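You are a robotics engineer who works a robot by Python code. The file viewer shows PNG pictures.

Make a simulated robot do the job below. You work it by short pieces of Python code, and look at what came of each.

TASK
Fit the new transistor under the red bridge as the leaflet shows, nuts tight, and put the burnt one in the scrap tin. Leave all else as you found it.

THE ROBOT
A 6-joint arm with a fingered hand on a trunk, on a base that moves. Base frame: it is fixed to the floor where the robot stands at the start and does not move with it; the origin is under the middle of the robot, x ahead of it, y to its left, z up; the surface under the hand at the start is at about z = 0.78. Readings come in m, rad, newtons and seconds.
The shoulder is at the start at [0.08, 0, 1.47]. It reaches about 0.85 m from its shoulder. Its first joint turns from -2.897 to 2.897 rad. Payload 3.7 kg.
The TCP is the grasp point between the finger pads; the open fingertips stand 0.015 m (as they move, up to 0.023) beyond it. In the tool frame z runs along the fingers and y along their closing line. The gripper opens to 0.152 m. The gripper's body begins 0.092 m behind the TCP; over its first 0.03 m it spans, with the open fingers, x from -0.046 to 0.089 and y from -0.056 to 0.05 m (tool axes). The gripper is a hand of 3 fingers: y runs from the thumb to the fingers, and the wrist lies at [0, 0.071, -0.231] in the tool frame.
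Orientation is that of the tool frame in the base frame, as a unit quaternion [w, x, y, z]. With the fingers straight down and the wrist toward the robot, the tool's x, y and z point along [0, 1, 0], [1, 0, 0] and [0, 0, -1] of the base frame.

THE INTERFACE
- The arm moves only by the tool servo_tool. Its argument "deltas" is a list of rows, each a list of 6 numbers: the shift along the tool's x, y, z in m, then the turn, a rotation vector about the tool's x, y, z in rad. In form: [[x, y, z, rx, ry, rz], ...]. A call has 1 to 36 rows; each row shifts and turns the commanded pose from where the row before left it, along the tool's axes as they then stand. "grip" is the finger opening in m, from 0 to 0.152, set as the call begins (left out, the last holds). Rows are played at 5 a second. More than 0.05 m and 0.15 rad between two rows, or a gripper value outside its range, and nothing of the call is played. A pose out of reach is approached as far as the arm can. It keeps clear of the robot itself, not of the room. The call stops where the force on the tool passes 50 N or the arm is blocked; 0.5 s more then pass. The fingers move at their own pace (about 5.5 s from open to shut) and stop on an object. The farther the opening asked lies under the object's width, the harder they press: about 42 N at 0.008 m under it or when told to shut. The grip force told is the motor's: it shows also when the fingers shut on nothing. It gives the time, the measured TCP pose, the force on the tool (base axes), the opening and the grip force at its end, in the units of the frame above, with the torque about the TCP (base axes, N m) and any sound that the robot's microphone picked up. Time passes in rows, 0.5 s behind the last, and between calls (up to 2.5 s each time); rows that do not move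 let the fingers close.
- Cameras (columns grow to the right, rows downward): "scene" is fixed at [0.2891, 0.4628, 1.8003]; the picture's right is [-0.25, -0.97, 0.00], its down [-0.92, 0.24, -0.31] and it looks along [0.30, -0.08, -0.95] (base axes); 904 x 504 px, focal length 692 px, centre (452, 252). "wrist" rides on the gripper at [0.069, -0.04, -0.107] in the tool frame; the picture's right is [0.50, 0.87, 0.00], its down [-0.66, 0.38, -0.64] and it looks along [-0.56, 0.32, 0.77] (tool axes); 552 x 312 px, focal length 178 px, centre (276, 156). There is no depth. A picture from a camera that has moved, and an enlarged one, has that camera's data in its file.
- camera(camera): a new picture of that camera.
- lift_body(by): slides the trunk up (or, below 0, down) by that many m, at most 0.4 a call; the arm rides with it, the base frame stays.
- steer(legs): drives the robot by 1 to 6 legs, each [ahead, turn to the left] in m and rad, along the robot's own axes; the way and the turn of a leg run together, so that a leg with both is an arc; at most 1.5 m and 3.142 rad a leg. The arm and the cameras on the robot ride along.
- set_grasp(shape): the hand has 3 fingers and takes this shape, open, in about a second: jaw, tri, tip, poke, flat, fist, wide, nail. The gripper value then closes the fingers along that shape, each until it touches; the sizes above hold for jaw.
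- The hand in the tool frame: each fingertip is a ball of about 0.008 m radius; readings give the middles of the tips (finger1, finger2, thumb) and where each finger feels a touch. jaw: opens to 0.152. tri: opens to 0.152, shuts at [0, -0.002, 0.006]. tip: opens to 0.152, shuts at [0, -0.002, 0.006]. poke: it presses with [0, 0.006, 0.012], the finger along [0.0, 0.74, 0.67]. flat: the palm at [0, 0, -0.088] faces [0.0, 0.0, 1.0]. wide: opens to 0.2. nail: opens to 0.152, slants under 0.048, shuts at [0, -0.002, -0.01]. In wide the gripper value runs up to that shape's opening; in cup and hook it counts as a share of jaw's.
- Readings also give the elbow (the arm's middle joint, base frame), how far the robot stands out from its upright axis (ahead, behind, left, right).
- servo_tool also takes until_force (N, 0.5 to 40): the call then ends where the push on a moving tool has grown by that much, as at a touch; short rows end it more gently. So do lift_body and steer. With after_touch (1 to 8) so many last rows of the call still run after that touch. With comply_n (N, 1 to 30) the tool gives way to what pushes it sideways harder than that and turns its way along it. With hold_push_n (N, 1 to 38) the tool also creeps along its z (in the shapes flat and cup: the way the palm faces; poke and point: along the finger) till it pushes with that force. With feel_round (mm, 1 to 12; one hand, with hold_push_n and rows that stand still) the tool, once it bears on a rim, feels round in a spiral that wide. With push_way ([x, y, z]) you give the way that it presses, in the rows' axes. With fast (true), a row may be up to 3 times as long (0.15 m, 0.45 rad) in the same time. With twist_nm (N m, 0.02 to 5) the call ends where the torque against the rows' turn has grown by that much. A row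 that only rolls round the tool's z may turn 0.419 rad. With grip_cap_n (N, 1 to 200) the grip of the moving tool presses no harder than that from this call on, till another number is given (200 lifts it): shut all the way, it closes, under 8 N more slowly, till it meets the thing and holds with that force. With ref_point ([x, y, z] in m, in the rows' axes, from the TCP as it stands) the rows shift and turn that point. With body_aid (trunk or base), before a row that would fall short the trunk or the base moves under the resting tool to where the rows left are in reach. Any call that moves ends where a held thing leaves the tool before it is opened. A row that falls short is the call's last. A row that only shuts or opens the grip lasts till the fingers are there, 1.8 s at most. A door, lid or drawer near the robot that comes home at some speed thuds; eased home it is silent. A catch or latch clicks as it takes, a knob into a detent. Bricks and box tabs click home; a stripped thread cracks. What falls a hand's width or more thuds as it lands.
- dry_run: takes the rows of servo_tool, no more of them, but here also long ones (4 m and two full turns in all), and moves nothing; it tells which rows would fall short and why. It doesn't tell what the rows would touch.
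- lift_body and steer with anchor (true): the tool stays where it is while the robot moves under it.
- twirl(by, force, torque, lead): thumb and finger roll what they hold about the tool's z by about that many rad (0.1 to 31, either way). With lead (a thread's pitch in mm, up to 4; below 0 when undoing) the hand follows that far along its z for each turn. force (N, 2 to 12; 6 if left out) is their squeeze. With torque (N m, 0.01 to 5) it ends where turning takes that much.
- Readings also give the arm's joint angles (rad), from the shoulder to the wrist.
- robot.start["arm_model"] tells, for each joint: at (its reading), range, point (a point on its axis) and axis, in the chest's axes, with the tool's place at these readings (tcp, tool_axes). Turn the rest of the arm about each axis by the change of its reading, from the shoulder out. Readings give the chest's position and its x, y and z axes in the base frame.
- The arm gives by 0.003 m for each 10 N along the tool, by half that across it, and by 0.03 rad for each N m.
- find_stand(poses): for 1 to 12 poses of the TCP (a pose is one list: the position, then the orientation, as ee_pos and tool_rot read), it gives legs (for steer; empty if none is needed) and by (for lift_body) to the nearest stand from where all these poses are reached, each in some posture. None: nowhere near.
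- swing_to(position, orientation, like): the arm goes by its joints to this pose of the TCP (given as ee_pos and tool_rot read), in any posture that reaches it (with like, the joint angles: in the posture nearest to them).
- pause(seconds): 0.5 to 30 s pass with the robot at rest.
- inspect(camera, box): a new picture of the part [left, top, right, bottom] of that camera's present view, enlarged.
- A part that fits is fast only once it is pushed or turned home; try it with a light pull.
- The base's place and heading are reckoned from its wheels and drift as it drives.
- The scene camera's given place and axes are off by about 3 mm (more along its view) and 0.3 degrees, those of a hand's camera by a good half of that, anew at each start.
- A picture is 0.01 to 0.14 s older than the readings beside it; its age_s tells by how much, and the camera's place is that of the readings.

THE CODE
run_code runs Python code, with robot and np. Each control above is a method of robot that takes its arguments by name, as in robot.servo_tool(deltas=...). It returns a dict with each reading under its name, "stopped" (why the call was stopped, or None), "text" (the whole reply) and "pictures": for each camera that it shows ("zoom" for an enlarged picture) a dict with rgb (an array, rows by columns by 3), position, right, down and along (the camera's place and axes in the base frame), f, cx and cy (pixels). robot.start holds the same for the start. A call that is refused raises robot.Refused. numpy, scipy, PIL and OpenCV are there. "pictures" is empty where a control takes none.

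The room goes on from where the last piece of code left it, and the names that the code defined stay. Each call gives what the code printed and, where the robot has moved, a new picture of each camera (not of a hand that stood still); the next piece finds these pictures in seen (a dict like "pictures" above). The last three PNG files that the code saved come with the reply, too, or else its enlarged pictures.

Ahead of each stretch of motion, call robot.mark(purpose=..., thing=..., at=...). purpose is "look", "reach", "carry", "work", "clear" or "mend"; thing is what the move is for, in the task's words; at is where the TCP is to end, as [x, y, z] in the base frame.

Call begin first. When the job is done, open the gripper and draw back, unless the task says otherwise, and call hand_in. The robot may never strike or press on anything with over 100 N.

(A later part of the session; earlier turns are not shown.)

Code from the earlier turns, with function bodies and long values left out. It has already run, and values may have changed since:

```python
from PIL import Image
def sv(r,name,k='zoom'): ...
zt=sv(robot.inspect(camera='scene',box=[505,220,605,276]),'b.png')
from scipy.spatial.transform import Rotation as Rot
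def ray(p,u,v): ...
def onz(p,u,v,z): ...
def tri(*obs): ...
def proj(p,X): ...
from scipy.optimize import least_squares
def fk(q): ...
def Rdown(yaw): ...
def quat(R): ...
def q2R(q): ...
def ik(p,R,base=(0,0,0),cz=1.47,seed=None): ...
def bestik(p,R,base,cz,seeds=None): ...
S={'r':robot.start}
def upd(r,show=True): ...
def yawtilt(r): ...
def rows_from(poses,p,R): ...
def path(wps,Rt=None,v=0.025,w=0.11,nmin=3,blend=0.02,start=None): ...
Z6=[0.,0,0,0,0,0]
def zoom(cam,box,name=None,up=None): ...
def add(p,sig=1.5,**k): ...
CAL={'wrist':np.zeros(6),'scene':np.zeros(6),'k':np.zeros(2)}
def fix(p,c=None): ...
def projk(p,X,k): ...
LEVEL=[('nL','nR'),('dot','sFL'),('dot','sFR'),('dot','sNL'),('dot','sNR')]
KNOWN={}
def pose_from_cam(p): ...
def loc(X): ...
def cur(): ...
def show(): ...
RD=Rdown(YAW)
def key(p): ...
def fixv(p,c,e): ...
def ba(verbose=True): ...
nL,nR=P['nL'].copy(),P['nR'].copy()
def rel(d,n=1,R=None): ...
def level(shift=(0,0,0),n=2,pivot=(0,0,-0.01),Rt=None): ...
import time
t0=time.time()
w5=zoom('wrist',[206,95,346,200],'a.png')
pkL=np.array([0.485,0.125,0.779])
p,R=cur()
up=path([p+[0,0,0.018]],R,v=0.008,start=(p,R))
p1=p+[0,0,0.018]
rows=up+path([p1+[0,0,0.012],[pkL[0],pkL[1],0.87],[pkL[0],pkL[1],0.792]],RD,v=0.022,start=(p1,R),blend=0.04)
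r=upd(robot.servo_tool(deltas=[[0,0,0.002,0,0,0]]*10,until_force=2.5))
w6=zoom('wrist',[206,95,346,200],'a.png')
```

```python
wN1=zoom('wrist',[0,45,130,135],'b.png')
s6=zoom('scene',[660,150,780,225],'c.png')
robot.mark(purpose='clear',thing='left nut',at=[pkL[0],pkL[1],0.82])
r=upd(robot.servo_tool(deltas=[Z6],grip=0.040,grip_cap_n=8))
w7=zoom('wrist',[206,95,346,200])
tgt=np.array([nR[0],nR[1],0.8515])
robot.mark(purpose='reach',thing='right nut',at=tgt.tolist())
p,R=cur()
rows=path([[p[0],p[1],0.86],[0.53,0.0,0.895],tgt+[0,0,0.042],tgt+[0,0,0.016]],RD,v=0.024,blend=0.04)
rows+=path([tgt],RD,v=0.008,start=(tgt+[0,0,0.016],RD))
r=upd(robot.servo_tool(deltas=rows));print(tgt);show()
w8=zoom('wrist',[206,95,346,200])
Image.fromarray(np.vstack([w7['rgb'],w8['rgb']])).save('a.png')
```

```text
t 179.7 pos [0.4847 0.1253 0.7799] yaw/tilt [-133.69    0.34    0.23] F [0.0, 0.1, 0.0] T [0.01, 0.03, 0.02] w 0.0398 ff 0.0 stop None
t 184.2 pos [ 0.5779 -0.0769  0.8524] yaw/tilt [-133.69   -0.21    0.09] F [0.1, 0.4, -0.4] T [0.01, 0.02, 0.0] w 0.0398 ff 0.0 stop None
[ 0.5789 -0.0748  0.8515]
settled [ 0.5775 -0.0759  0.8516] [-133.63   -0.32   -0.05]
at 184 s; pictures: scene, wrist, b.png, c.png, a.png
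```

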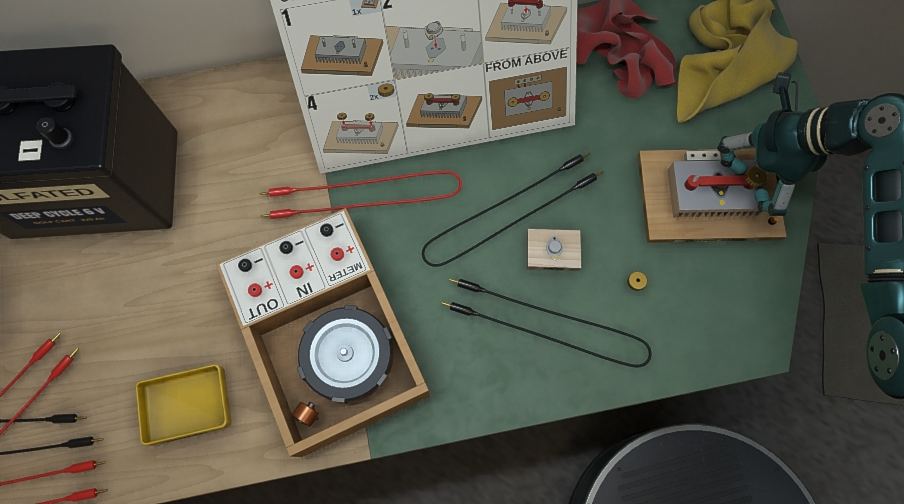

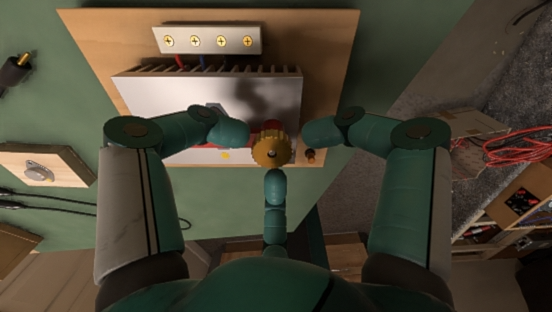

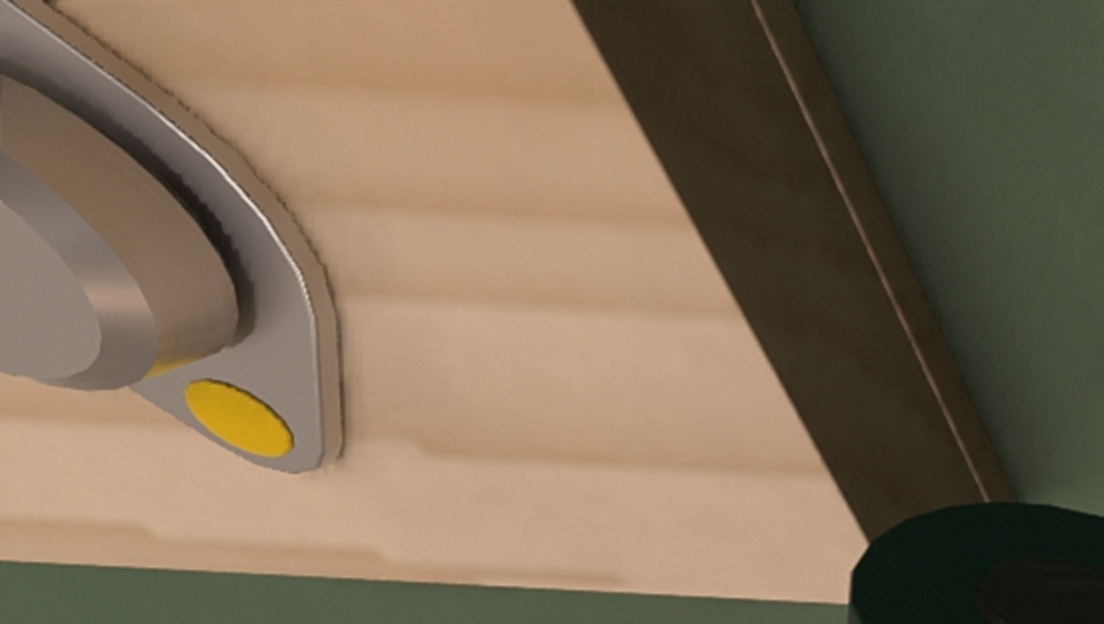

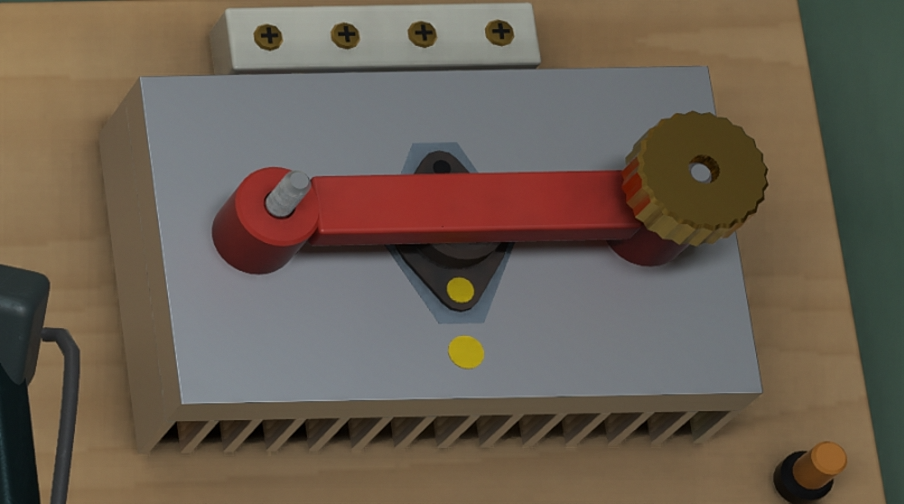

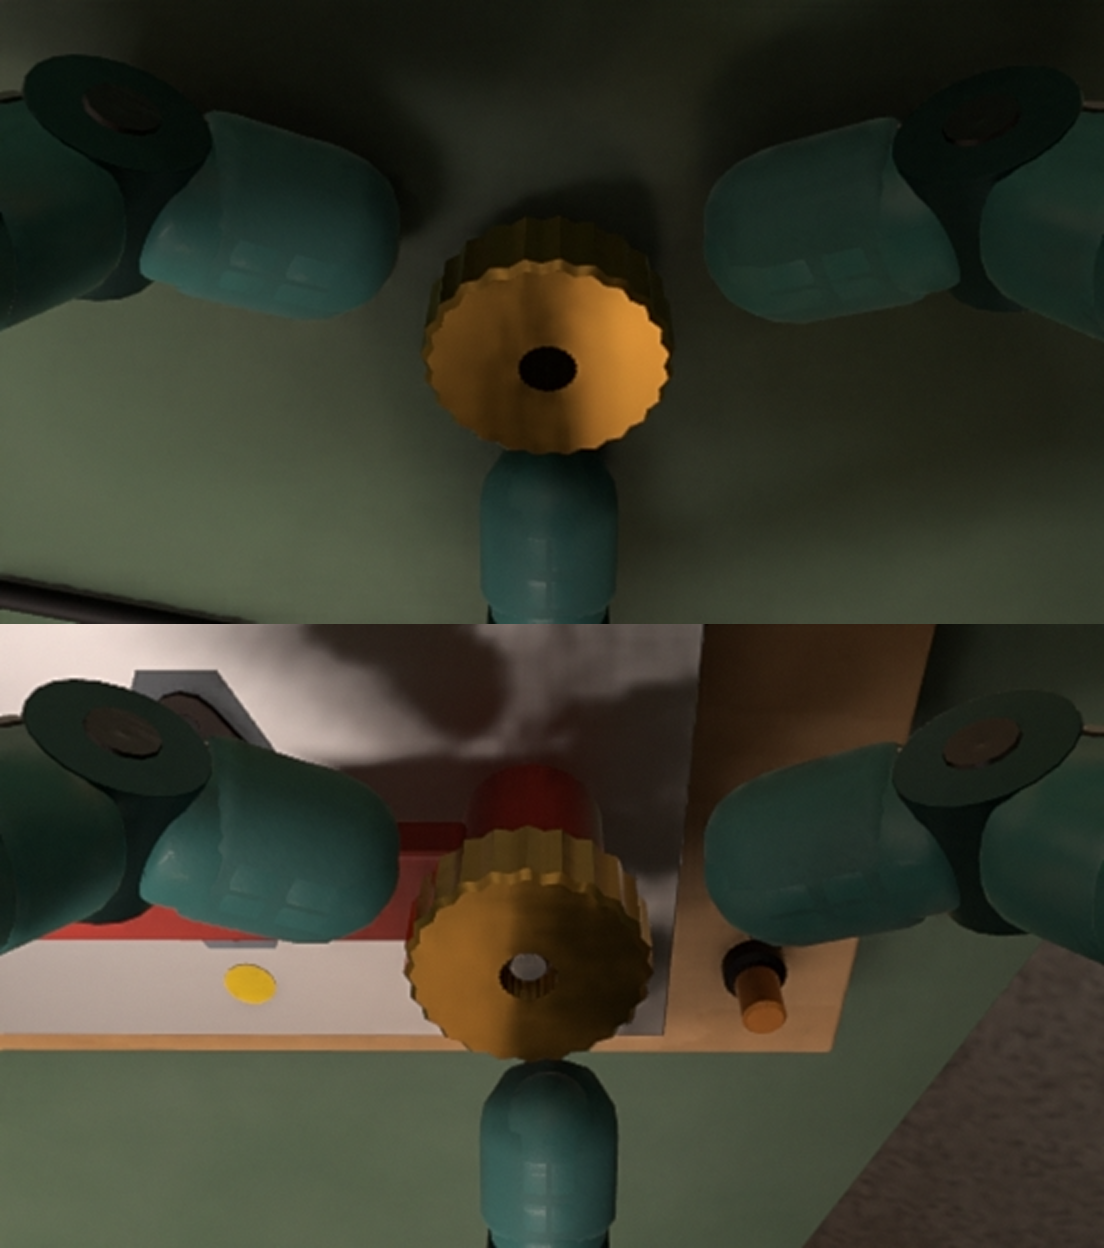

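```python
wN2=zoom('wrist',[0,135,100,195],'b.png')
w8b=zoom('wrist',[100,15,330,145],'c.png')
def intool(p,u,v,zt):
    o,d=ray(fix(p),u,v);t,R=p['ee'];o=R.T@(o-t);d=R.T@d;return o+d*(zt-o[2])/d[2]
e=intool(w8,528,353,-0.0137);print(e,intool(w5,547,358,-0.0143),intool(w6,550,368,-0.015))
r=upd(robot.servo_tool(deltas=[[e[0]/2,e[1]/2,0,0,0,0]]*2,grip_cap_n=12));show()
robot.mark(purpose='work',thing='right nut',at=[nR[0],nR[1],0.860])
tot=0
for i in range(4):
    r=upd(robot.twirl(by=-25,lead=-1.0,force=8 if i==0 else 6));tot+=r['fingers rolled'];print(r['fingers rolled'],r['strokes'])
    if r['stopped'] or np.hypot(*yawtilt(r)[1:])>2.5: break
print(tot);show()
w9=zoom('wrist',[206,95,346,200],'a.png')
```

```text
[-0.0006 -0.0026 -0.0137] [ 0.0003 -0.0006 -0.0143] [-0.0003  0.0002 -0.015 ]
t 184.9 pos [ 0.5795 -0.0728  0.8519] yaw/tilt [-133.69   -0.11    0.04] F [-0.1, -0.3, 0.3] T [-0.01, -0.03, 0.0] w 0.0398 ff 0.0 stop None
settled [ 0.5782 -0.0736  0.8525] [-133.65   -0.28   -0.05]
t 251.4 pos [ 0.5791 -0.0746  0.853 ] yaw/tilt [-83.81  -0.09  -0.46] F [1.1, -1.4, 0.3] T [0.04, -0.02, 0.01] w 0.0329 ff 0.1 stop None
-8.203 8
t 312.2 pos [ 0.5787 -0.0745  0.8532] yaw/tilt [-83.7    0.22   0.13] F [0.4, 0.6, -0.5] T [0.0, 0.01, 0.04] w 0.0337 ff 0.0 stop None
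-7.33 7
t 344.2 pos [ 0.5791 -0.0736  0.8566] yaw/tilt [-83.46   0.91   0.17] F [0.6, -0.4, -0.2] T [0.0, 0.01, 0.04] w 0.0255 ff 3.8 stop it has come off its thread and is still held
-4.189 4
-19.722
settled [ 0.5802 -0.0741  0.8584] [-83.37   0.61   0.14]
at 344 s; pictures: scene, wrist, b.png, c.png, a.png
```

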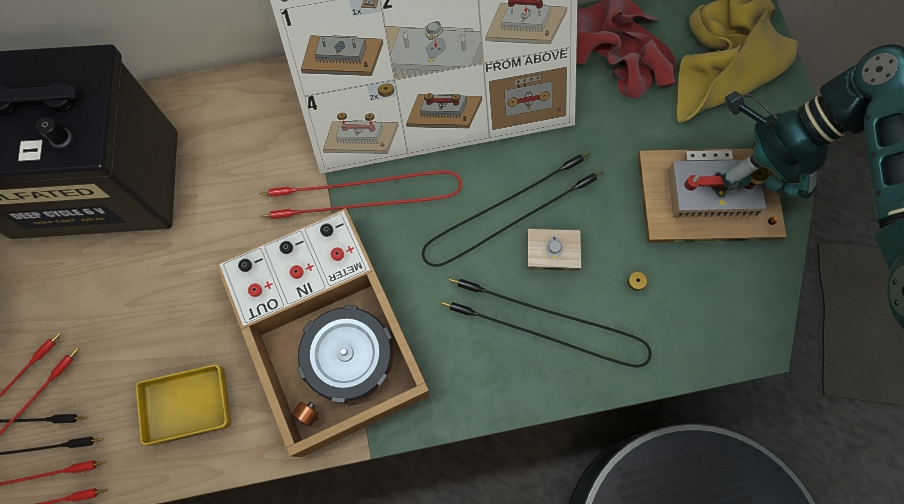

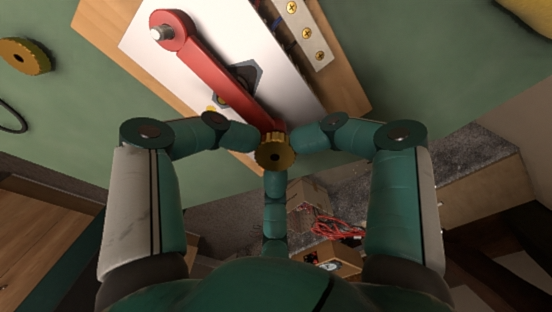

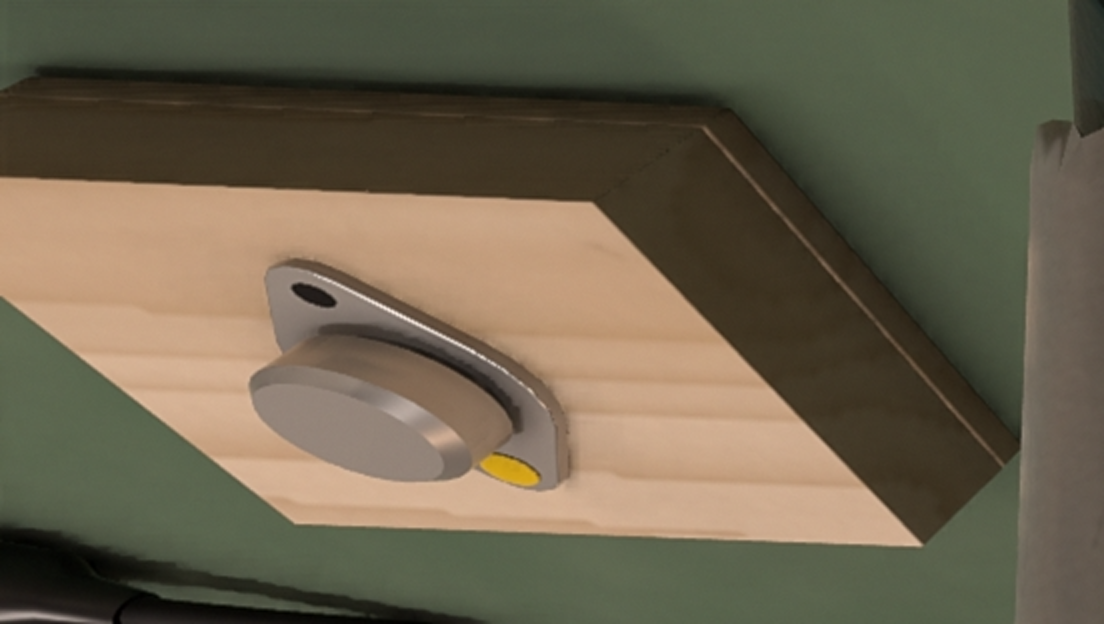

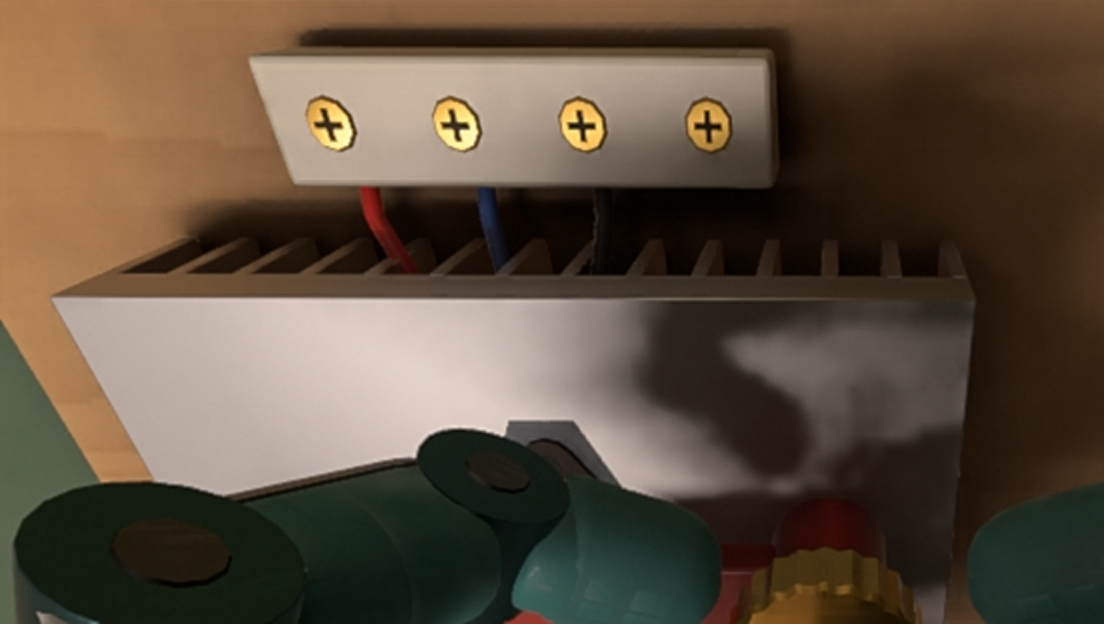

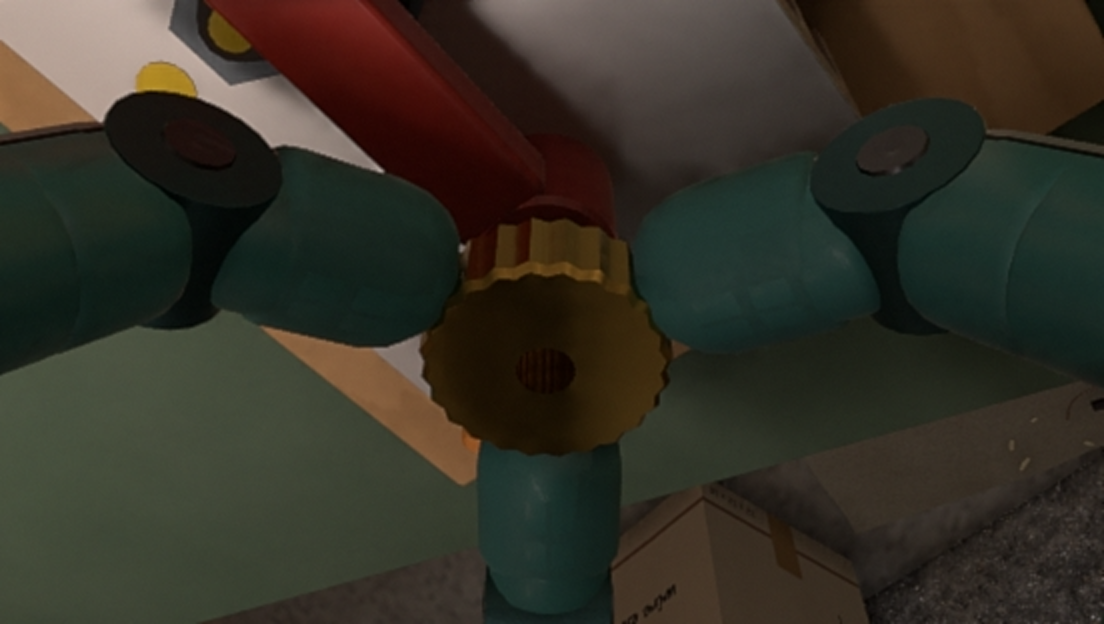

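```python
w9b=zoom('wrist',[110,0,350,135],'b.png')
pkR=np.array([0.468,0.055,0.779]);pkB=np.array([0.415,-0.018,0.79])
robot.mark(purpose='carry',thing='right nut',at=pkR.tolist())
p,R=cur()
up=path([p+[0,0,0.018]],R,v=0.008,start=(p,R))
p1=p+[0,0,0.018]
rows=up+path([p1+[0,0,0.014],[pkR[0],pkR[1],0.875],[pkR[0],pkR[1],0.788]],RD,v=0.022,start=(p1,R),blend=0.04)
r=upd(robot.servo_tool(deltas=rows,grip_cap_n=8));show()
r=upd(robot.servo_tool(deltas=[[0,0,0.002,0,0,0]]*8,until_force=2.5));show()
w10=zoom('wrist',[206,95,346,200])
s10=zoom('scene',[660,150,780,225],'c.png')
robot.mark(purpose='clear',thing='right nut',at=[pkR[0],pkR[1],0.82])
r=upd(robot.servo_tool(deltas=[Z6],grip=0.040))
w11=zoom('wrist',[206,95,346,200])
Image.fromarray(np.vstack([w10['rgb'],w11['rgb']])).save('a.png')
```

```text
t 348.5 pos [0.4673 0.0543 0.787 ] yaw/tilt [-133.94    0.21   -0.09] F [0.0, 0.4, 0.0] T [0.03, -0.01, -0.03] w 0.0258 ff 6.6 stop None
settled [0.4667 0.0546 0.7874] [-133.89    0.04   -0.17]
t 350.3 pos [0.4684 0.054  0.7791] yaw/tilt [-133.79    0.28   -0.23] F [0.4, 0.1, 1.7] T [0.0, 0.0, 0.03] w 0.0257 ff 6.3 stop stopped in row 7: the force on the tool changed by as much as was asked; the commanded pose now lies on the row's line, as far along as the tool got
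settled [0.467  0.0541 0.7793] [-133.78    0.13   -0.23]
t 351.6 pos [0.4685 0.0541 0.7787] yaw/tilt [-133.79    0.28   -0.23] F [-0.3, -1.0, 0.1] T [0.01, 0.02, 0.04] w 0.0389 ff 0.0 stop None
at 352 s; pictures: scene, wrist, b.png, c.png, a.png
```

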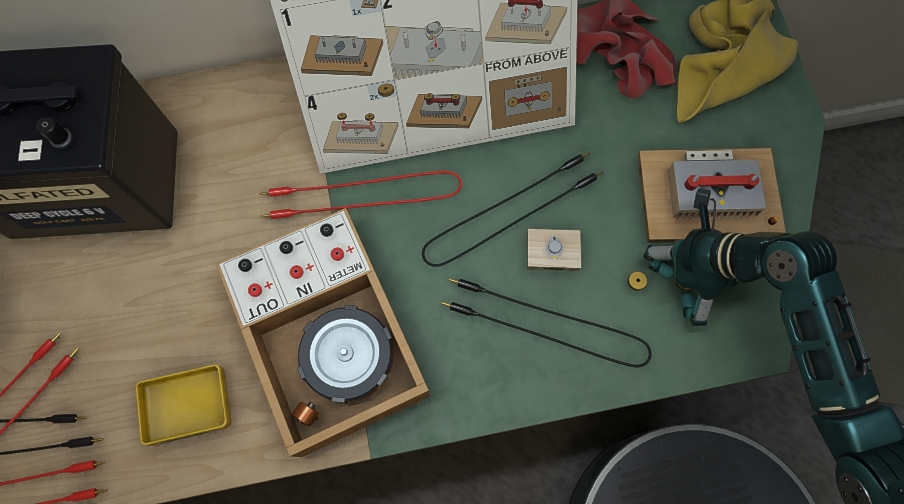

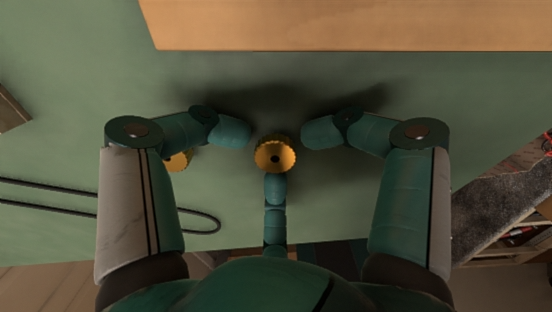

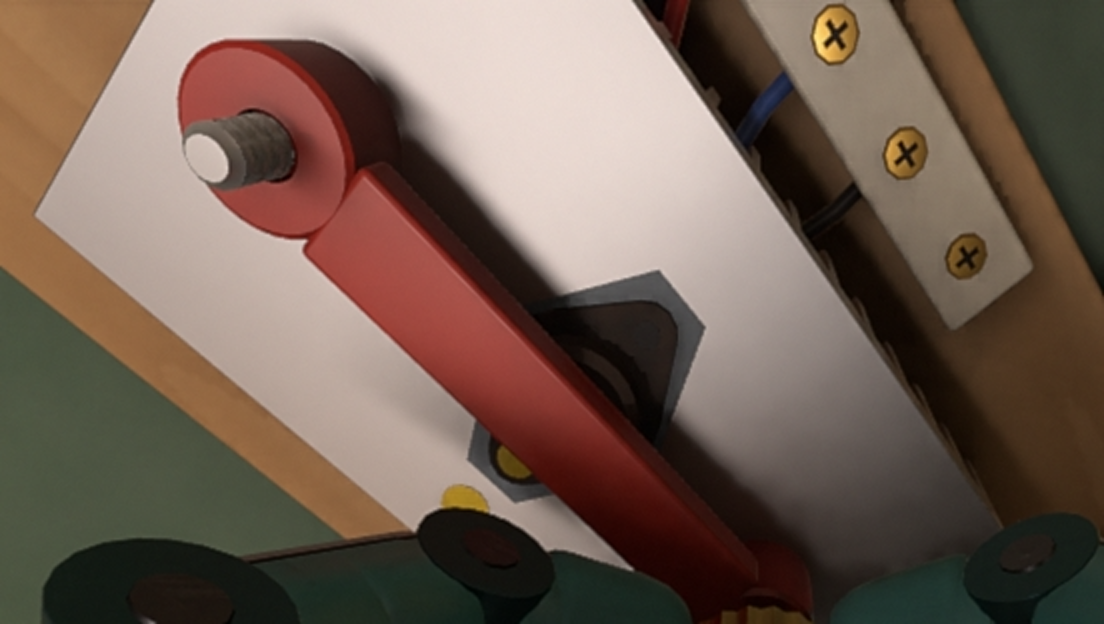

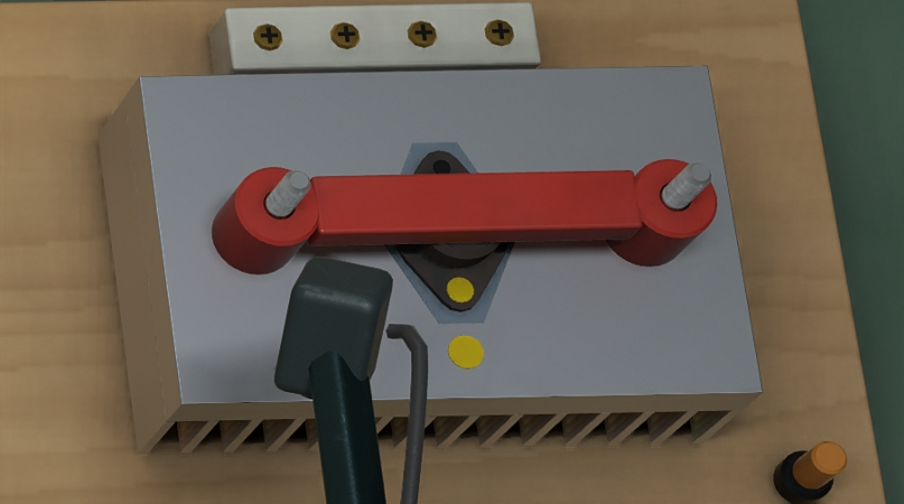

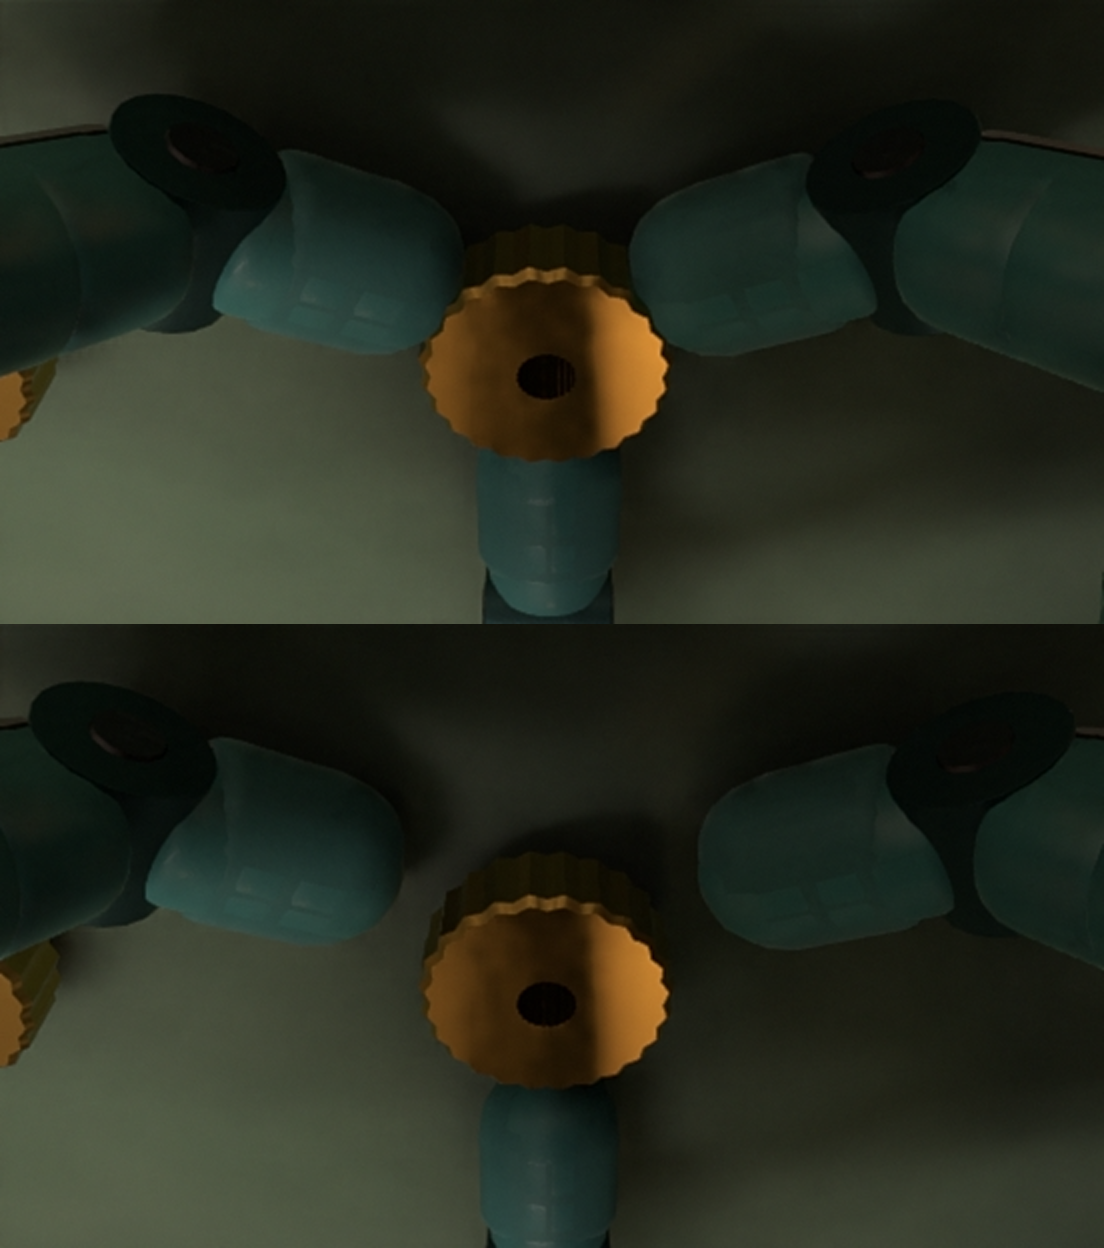

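```python
add(w8,nR=(528,353),dot=(250,360),sNR=(664,410),lamp=(764,392))
add(w8b,sFL=(53,297),sFR=(975,301),t1=(330.5,124),t2=(456,124),t3=(582.5,124.5),t4=(709,125))
add(s10,1.0,sFL=(140,77),sFR=(708,66),sNL=(181,404),sNR=(762,392),dot=(466,352),tdot=(460,290),t1=(268,37),t2=(345,35.5),t3=(422.5,34),t4=(500,33),stL=(299,180),stR=(699,171.5),bL=(281,203),bR=(678,195),mFL=(412,143),mFR=(457,142),mNL=(439,323),mNR=(484,322),lamp=(828,459))
add(w9b,sNL=(34,215),stL=(207,158),t2=(835,34),t3=(905.5,153),t4=(966,256),mFL=(659,270),mFR=(706,327),mNL=(467,459),mNR=(514,503),bL=(265,146))
add(wN2,2.5,Ndot=(511,469),Nhole=(314,295),Ntop=(347,431),kFR=(594,202),kNR=(923,546),kNL=(295,523))
add(wN1,2.5,Ndot=(239,418))
add(zt,1.0,Ndot=(448.5,333),Nhole=(446.5,166),Ntop=(454,235.5),kFR=(679,95),kNR=(686,431),kNL=(210,416))
LEVEL+=[('stL','stR'),('bL','bR'),('t1','t2'),('t1','t3'),('t1','t4'),('mFL','mFR'),('mFL','mNL'),('mFL','mNR'),('kFR','kNR'),('kFR','kNL'),('Ndot','Nhole')]
KNOWN['stR']=(np.array([0.579,-0.075,0.863]),0.02);KNOWN['bR']=(np.array([0.579,-0.075,0.851]),0.02)
P=ba()
nL,nR=P['nL'].copy(),P['nR'].copy();C=(P['stL']+P['stR'])/2
W=fix(w9b);Sc=fix(s10)
print('bar corner',loc(tri((W,306,250),(Sc,319,234))[0]),loc(tri((W,366,171),(Sc,313,177))[0]))
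print('bar bottom corner',loc(tri((W,386,164),(W,386,164),(Sc,304,189))[0]))
print([(k,loc(P[k])) for k in ('tdot','dot','mFL','mFR','mNL','mNR','bL','bR','stL')])
print(np.degrees(np.arctan2(*(P['Nhole']-P['Ndot'])[1::-1])),np.degrees(np.arctan2(*(P['kNL']-P['kNR'])[1::-1]))-90,np.degrees(np.arctan2(*(P['sNL']-P['sNR'])[1::-1]))-90)
```

```text
cost 28.248022050182996 wrist [ 0.0002  0.0017  0.0015 -0.0019  0.0005 -0.0042] [0.0003 0.0011 0.0013 0.0018 0.0017 0.0018] scene [-0.0015 -0.0001  0.0001 -0.0044 -0.0001  0.0047]
[[ 0.0003  0.0002  0.      0.0004 -0.0003  0.0008]
 [-0.0002 -0.0002 -0.0003 -0.0008  0.0004  0.0002]
 [-0.0003  0.     -0.0007 -0.0012 -0.      0.0007]
 [-0.0001  0.0009  0.      0.0026 -0.0002 -0.001 ]
 [ 0.0001 -0.0005  0.0003  0.0015 -0.0008  0.0005]
 [ 0.0002 -0.0004  0.0008 -0.0008 -0.     -0.0002]]
Ndot [0.5517 0.2364 0.8015] [[-1.8, -1.0], [0.8, -0.3], [0.1, 0.3]]
Nhole [0.5801 0.2278 0.8015] [[-0.6, 0.3], [0.1, 0.1]]
Ntop [0.5659 0.2321 0.8092] [[1.5, 1.4], [-0.4, -0.5]]
bL [0.5996 0.0113 0.8522] [[-0.6, -0.4], [0.0, 0.7]]
bR [ 0.5789 -0.0744  0.8522] [[0.0, -0.0]]
dot [ 0.5611 -0.0246  0.8334] [[-0.3, -0.4], [0.1, -0.1], [-0.4, 0.2], [-0.2, -0.0], [1.0, -1.3], [-0.3, 0.3]]
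kFR [0.5828 0.1853 0.7996] [[-0.3, 0.7], [0.1, -0.1]]
kNL [0.5486 0.2789 0.7996] [[1.0, -0.1], [-0.2, -0.2]]
kNR [0.5257 0.2026 0.7996] [[-0.2, -0.1], [0.0, 0.0]]
lamp [ 0.5207 -0.1021  0.8173] [[0.0, -0.1], [-0.0, 0.6], [0.1, 0.1], [-0.0, -0.4]]
mFL [ 0.6118 -0.0317  0.8339] [[0.7, -0.1], [-0.6, -0.7]]
mFR [ 0.6095 -0.0415  0.8338] [[0.1, -0.2], [-0.2, 0.0]]
mNL [ 0.5691 -0.0213  0.8339] [[0.2, 0.1], [-0.0, -0.4]]
mNR [ 0.5667 -0.031   0.8339] [[0.0, 0.3], [0.4, -0.4]]
nL [0.5997 0.0112 0.8664] [[0.0, 0.5], [0.3, 0.1], [-0.6, -0.3], [0.5, 0.4], [-1.0, 0.4]]
nR [ 0.5788 -0.0742  0.8664] [[0.6, -0.0], [-0.1, 0.1], [-0.4, 0.1], [-0.0, 0.2], [0.6, -0.0]]
sFL [0.643  0.022  0.8334] [[-0.3, 0.1], [0.3, 0.5], [0.3, -0.6], [-1.1, 0.2], [0.5, 0.5]]
sFR [ 0.6125 -0.1036  0.8334] [[0.6, -0.1], [-0.5, -0.2], [1.1, -0.2], [-0.2, 0.6], [-0.8, 0.8]]
sNL [0.5657 0.041  0.8334] [[-0.6, 0.3], [0.7, 0.4], [-1.4, 1.0], [-0.0, 0.1], [0.2, -0.1], [1.3, -0.7]]
sNR [ 0.5354 -0.0851  0.8333] [[0.8, 0.5], [-2.9, 0.2], [1.6, -0.9], [-0.0, 0.4], [0.8, -0.1]]
stL [0.5996 0.0114 0.8647] [[-0.2, -0.1], [0.0, 0.2]]
stR [ 0.5791 -0.0739  0.8647] [[0.0, -0.0]]
t1 [ 0.6519 -0.0188  0.8148] [[-0.0, -0.1], [0.0, 0.1]]
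t2 [ 0.6477 -0.0362  0.8148] [[0.2, -0.2], [0.0, -0.2], [-0.5, 0.0]]
t3 [ 0.6435 -0.0538  0.8148] [[0.2, -0.2], [-0.0, -0.2], [-0.5, 0.1]]
t4 [ 0.6392 -0.0713  0.8148] [[0.1, 0.1], [-0.2, -0.4], [-0.3, 0.3]]
tdot [ 0.5748 -0.0278  0.8359] [[-0.1, -0.7], [-0.0, 0.1], [0.1, -0.3], [0.1, -0.1]]
bar corner [-0.0069  0.0355  0.8505] [0.0064 0.0354 0.8514]
bar bottom corner [0.0064 0.0354 0.8449]
[('tdot', array([-0.015 , -0.0001,  0.8359])), ('dot', array([-0.029 , -0.0003,  0.8334])), ('mFL', array([0.0219, 0.0049, 0.8339])), ('mFR', array([ 0.022 , -0.0052,  0.8338])), ('mNL', array([-0.0221,  0.0048,  0.8339])), ('mNR', array([-0.0221, -0.0052,  0.8339])), ('bL', array([-0.0002,  0.0437,  0.8522])), ('bR', array([ 0.0001, -0.0444,  0.8522])), ('stL', array([-0.0002,  0.0439,  0.8647]))]
-16.734723210926568 -16.699372728174524 -13.528355042007092
at 352 s; pictures: none, as the robot has not moved
```

```python
eb=P['sNL']-P['sNR']+P['sFL']-P['sFR'];eb[2]=0;eb/=np.linalg.norm(eb);ea=np.array([eb[1],-eb[0],0])
YAW=np.arctan2(ea[1],ea[0])-np.radians(120);RD=Rdown(YAW);print(np.degrees(YAW))
def curavg():
    p,R=cur()
    return (p+np.array(S['r']['ee_pos']))/2,Rot.from_matrix([R,q2R(S['r']['tool_rot'])]).mean().as_matrix()
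gB=C+ea*0.0047;gB[2]=0.8392
robot.mark(purpose='reach',thing='red bridge',at=gB.tolist())
p,R=curavg()
pre=gB+[0,0,0.016]
rows=path([[p[0],p[1],0.865],gB+[0,0,0.05],pre],RD,v=0.024,blend=0.04,start=(p,R))
r=upd(robot.servo_tool(deltas=rows,grip=0.045));print(pre);show()
w12=zoom('wrist',[166,60,386,185],'a.png')
```

```text
-133.58860579040262
t 354.8 pos [ 0.5955 -0.0306  0.8529] yaw/tilt [-133.79   -0.3    -0.13] F [0.5, 0.2, 0.5] T [-0.02, 0.03, -0.02] w 0.0472 ff 0.1 stop None
[ 0.5939 -0.0323  0.8552]
settled [ 0.595  -0.03    0.8539] [-133.73   -0.21   -0.03]
at 355 s; pictures: scene, wrist, a.png
```

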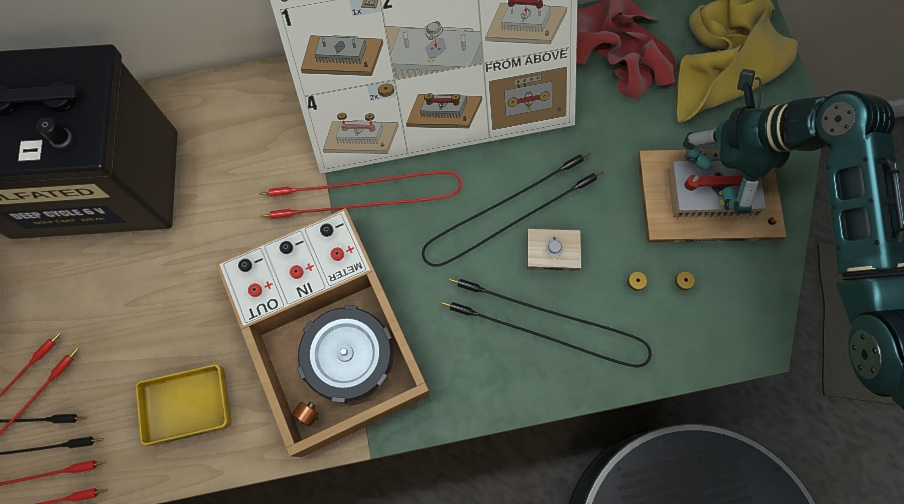

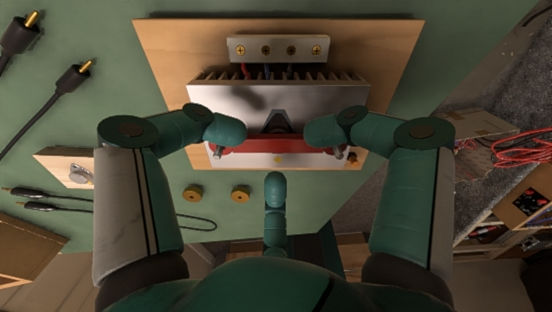

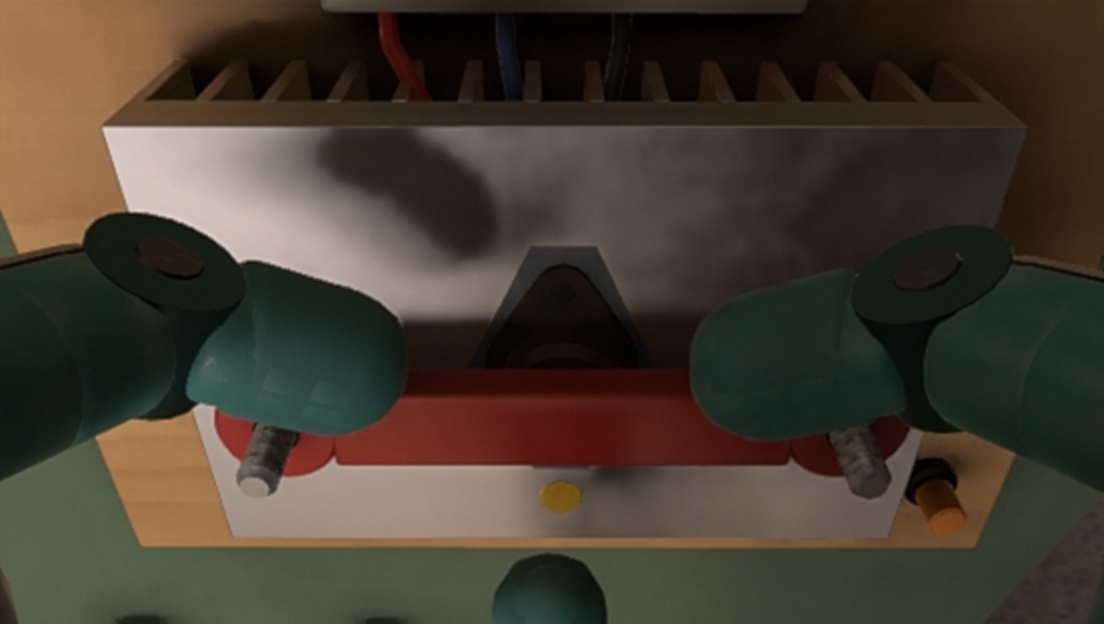

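```python
def vpose(obs,sp=0.0008,sr=0.002,verbose=True):
    """obs: list of (pic,name,(u,v)) from one resting pose -> hand pose in the model's frame"""
    t,R=obs[0][0]['ee']
    def f(e): return np.concatenate([(proj(fixv(p,CAL['wrist'],e),P[n])-np.array(uv))/1.2 for p,n,uv in obs]+[e[:3]/sp,e[3:]/sr])
    s=least_squares(f,np.zeros(6),x_scale=1e-3);e=s.x
    R2=Rot.from_rotvec(e[3:]).as_matrix()@R
    if verbose: print('vpose',t+e[:3],np.round([np.degrees(np.arctan2(R2[1,1],R2[0,1])),np.degrees(R2[0,2]),np.degrees(R2[1,2])],2),'corr',e,'res',np.round(s.fun[:-6]*1.2,1))
    return t+e[:3],R2
def O(p,**k): return [(p,n,uv) for n,uv in k.items()]
ob=dict(sFL=(103,126),sFR=(1027,128),sNL=(232,537),sNR=(887,538),dot=(560,497),stL=(254,486),stR=(870,487),mFL=(531,246),mFR=(597,246))
add(w12,**ob)
p,R=vpose(O(w12,**ob))
r=upd(robot.servo_tool(deltas=path([gB],RD,v=0.008,start=(p,R))));print(gB);show()
r=upd(robot.servo_tool(deltas=[Z6]*3,grip=0.010,grip_cap_n=12));show();print(r['fingertips'],r.get('touch'))
w13=zoom('wrist',[156,60,396,195],'a.png')
s13=zoom('scene',[660,150,780,225],'b.png')
```

```text
vpose [ 0.5944 -0.0308  0.8532] [-133.67   -0.14   -0.05] corr [-0.0006 -0.0007 -0.0007 -0.0003 -0.0012  0.001 ] res [ 0.6 -0.1 -0.6  0.9 -0.1 -0.7  0.9 -1.3  0.7 -1.5 -0.8  0.8  1.1  0.4
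 -0.7  0.4 -0.6  0.1]
t 355.9 pos [ 0.5939 -0.0334  0.8402] yaw/tilt [-133.79   -0.04   -0.11] F [0.3, -0.3, 0.4] T [0.01, 0.02, 0.04] w 0.0472 ff 0.0 stop None
[ 0.5939 -0.0323  0.8392]
settled [ 0.5932 -0.033   0.839 ] [-133.75   -0.07   -0.11]
t 357.2 pos [ 0.5939 -0.0335  0.8397] yaw/tilt [-133.43   -0.13    0.3 ] F [-0.3, -0.5, -0.1] T [0.02, 0.04, 0.02] w 0.0224 ff 8.7 stop None
settled [ 0.5931 -0.0321  0.8383] [-133.34   -0.22    0.21]
[[0.0136, 0.0078, -0.0116], [-0.0165, 0.0104, -0.0097], [0.0004, -0.0188, -0.0122]] [[0.0094, 0.0102, -0.0106], [-0.0116, 0.0066, -0.0028], [-0.0057, -0.0146, -0.0089]]
at 357 s; pictures: scene, wrist, a.png, b.png
```

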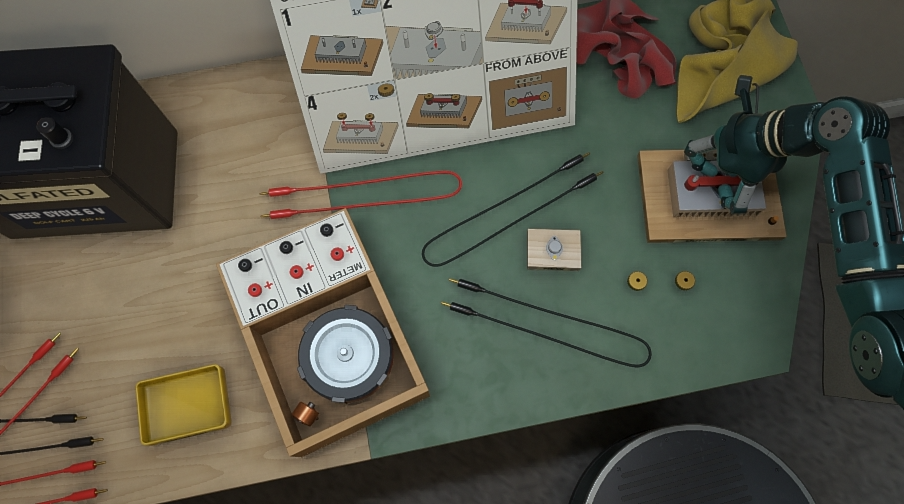

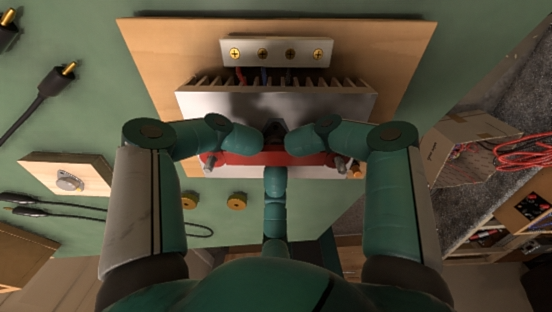

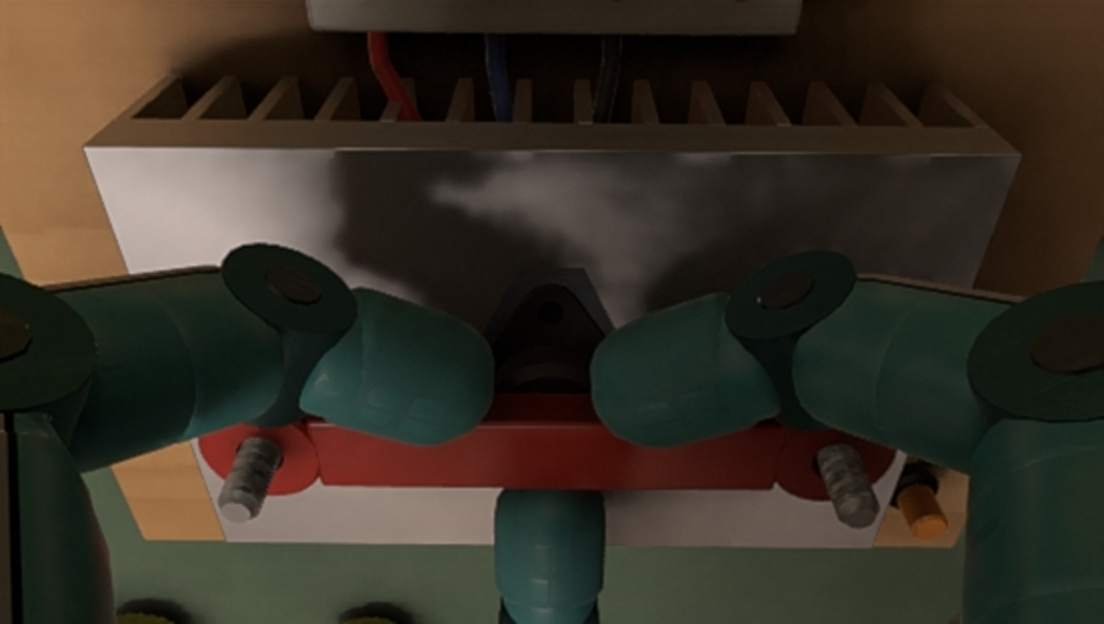

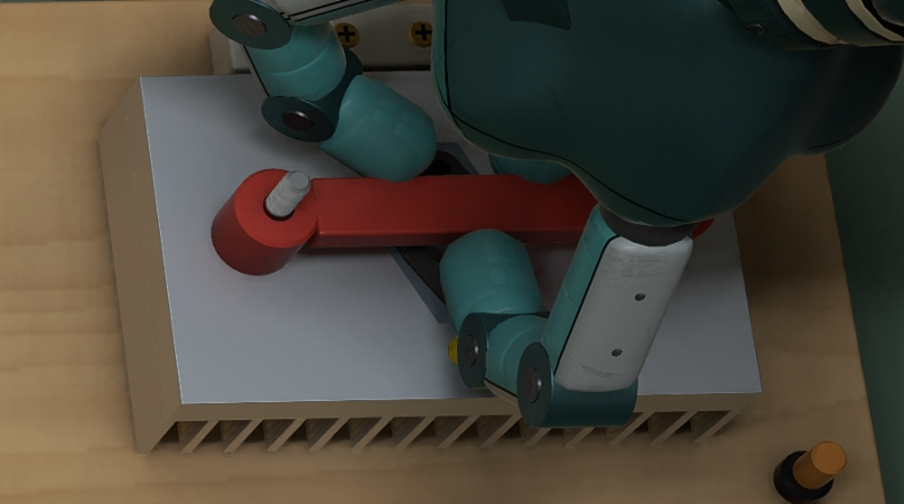

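```python
ob=dict(sFL=(84,147),sFR=(1021,155),sNL=(227,541),sNR=(872,547),stL=(235,513),stR=(859,518),mFR=(584,268))
p,R=vpose(O(w13,**ob))
for t in r['fingertips']: print('tip',loc(p+R@t))
for t in r['touch']: print('touch',loc(p+R@t))
def vfix(pic,p,R):
    t,R0_=pic['ee'];return fixv(pic,CAL['wrist'],np.r_[p-t,Rot.from_matrix(R@R0_.T).as_rotvec()])
W=vfix(w13,p,R);Sc=fix(s13)
for z in (0.850,0.851,0.852): print(z,[loc(onz(W,*uv,z)) for uv in [(323,484),(773,488),(306,421),(785,428)]])
for z in (0.843,0.844,0.845): print(z,loc(onz(W,545,393,z)),loc(onz(Sc,380,247,z)))
print(r['text'])
```

```text
vpose [ 0.5935 -0.0326  0.8387] [-133.4    -0.22    0.26] corr [ 0.0004 -0.0005  0.0005  0.0009  0.0001 -0.0011] res [ 0.2 -0.2 -0.3  0.9 -0.9  0.4  0.2 -0.9 -0.5 -0.1  1.  -0.3  0.3  0. ]
tip [ 0.0123 -0.0139  0.8502]
tip [-0.0151 -0.0012  0.8485]
tip [0.0141 0.0157 0.8509]
touch [ 0.0075 -0.0139  0.8493]
touch [-0.009  -0.0003  0.8416]
touch [0.0067 0.0151 0.8477]
0.85 [array([-0.0082,  0.0361,  0.85  ]), array([-0.0082, -0.0361,  0.85  ]), array([0.0048, 0.0363, 0.85  ]), array([ 0.0042, -0.0357,  0.85  ])]
0.851 [array([-0.0073,  0.0357,  0.851 ]), array([-0.0073, -0.0357,  0.851 ]), array([0.0056, 0.036 , 0.851 ]), array([ 0.005 , -0.0353,  0.851 ])]
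0.852 [array([-0.0063,  0.0353,  0.852 ]), array([-0.0063, -0.0354,  0.852 ]), array([0.0064, 0.0356, 0.852 ]), array([ 0.0058, -0.0349,  0.852 ])]
0.843 [0.0051 0.0006 0.843 ] [-0.0071  0.0193  0.843 ]
0.844 [0.0059 0.0005 0.844 ] [-0.0075  0.0197  0.844 ]
0.845 [0.0066 0.0005 0.845 ] [-0.008   0.0201  0.845 ]
t: 357.2
ee_pos: [0.5939, -0.0335, 0.8397]
tool_rot: [-0.002, 0.929, -0.37, -0.002]
wrist_force: [-0.3, -0.5, -0.1]
mean force: [-0.02, -0.24, 0.28]
ft_torque: [0.02, 0.04, 0.02]
width: 0.0224
finger_force: 8.7
shape: nail
fingertips: [[0.0136, 0.0078, -0.0116], [-0.0165, 0.0104, -0.0097], [0.0004, -0.0188, -0.0122]]
touch: [[0.0094, 0.0102, -0.0106], [-0.0116, 0.0066, -0.0028], [-0.0057, -0.0146, -0.0089]]
joint angles: [0.178, 0.553, 0.0, 1.185, 0.586, -1.353, 2.136]
elbow: [0.2849, -0.0383, 1.0567]
joints allow a turn about the tool's z of: [0.698, -1.047]
trunk travel left (down, up): [-0.692, 0.148]
robot x, y, heading: [-0.0, -0.0007, 0.004]
stands out: [0.702, 0.268, 0.304, 0.304]
chest position: [0.0003, -0.0008, 1.3312]
chest axes: [[1.0, 0.0, -0.0001], [0.0, 1.0, 0.0001], [0.0001, -0.0001, 1.0]]
at 357 s; pictures: none, as the robot has not moved
```

```python
robot.mark(purpose='carry',thing='red bridge',at=pkB.tolist())
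r=upd(robot.servo_tool(deltas=path([p+[0,0,0.014]],R,v=0.003,start=(p,R)),until_force=8));show();print(r['fingertips'],r.get('touch'))
w14=zoom('wrist',[156,60,396,195],'a.png')
s14=zoom('scene',[660,150,780,225],'b.png')
```

```text
t 359.1 pos [ 0.595  -0.0337  0.8532] yaw/tilt [-133.43   -0.02    0.26] F [-0.5, -0.1, -1.2] T [0.01, 0.01, 0.0] w 0.0215 ff 8.5 stop None
settled [ 0.5929 -0.0339  0.8541] [-133.35   -0.11    0.14]
[[0.0128, 0.007, -0.0124], [-0.0169, 0.0089, -0.0107], [-0.0001, -0.0186, -0.0125]] [[0.0069, 0.0103, -0.011], [-0.0105, 0.0053, -0.0108], [-0.0055, -0.0141, -0.0085]]
at 359 s; pictures: scene, wrist, a.png, b.png
```

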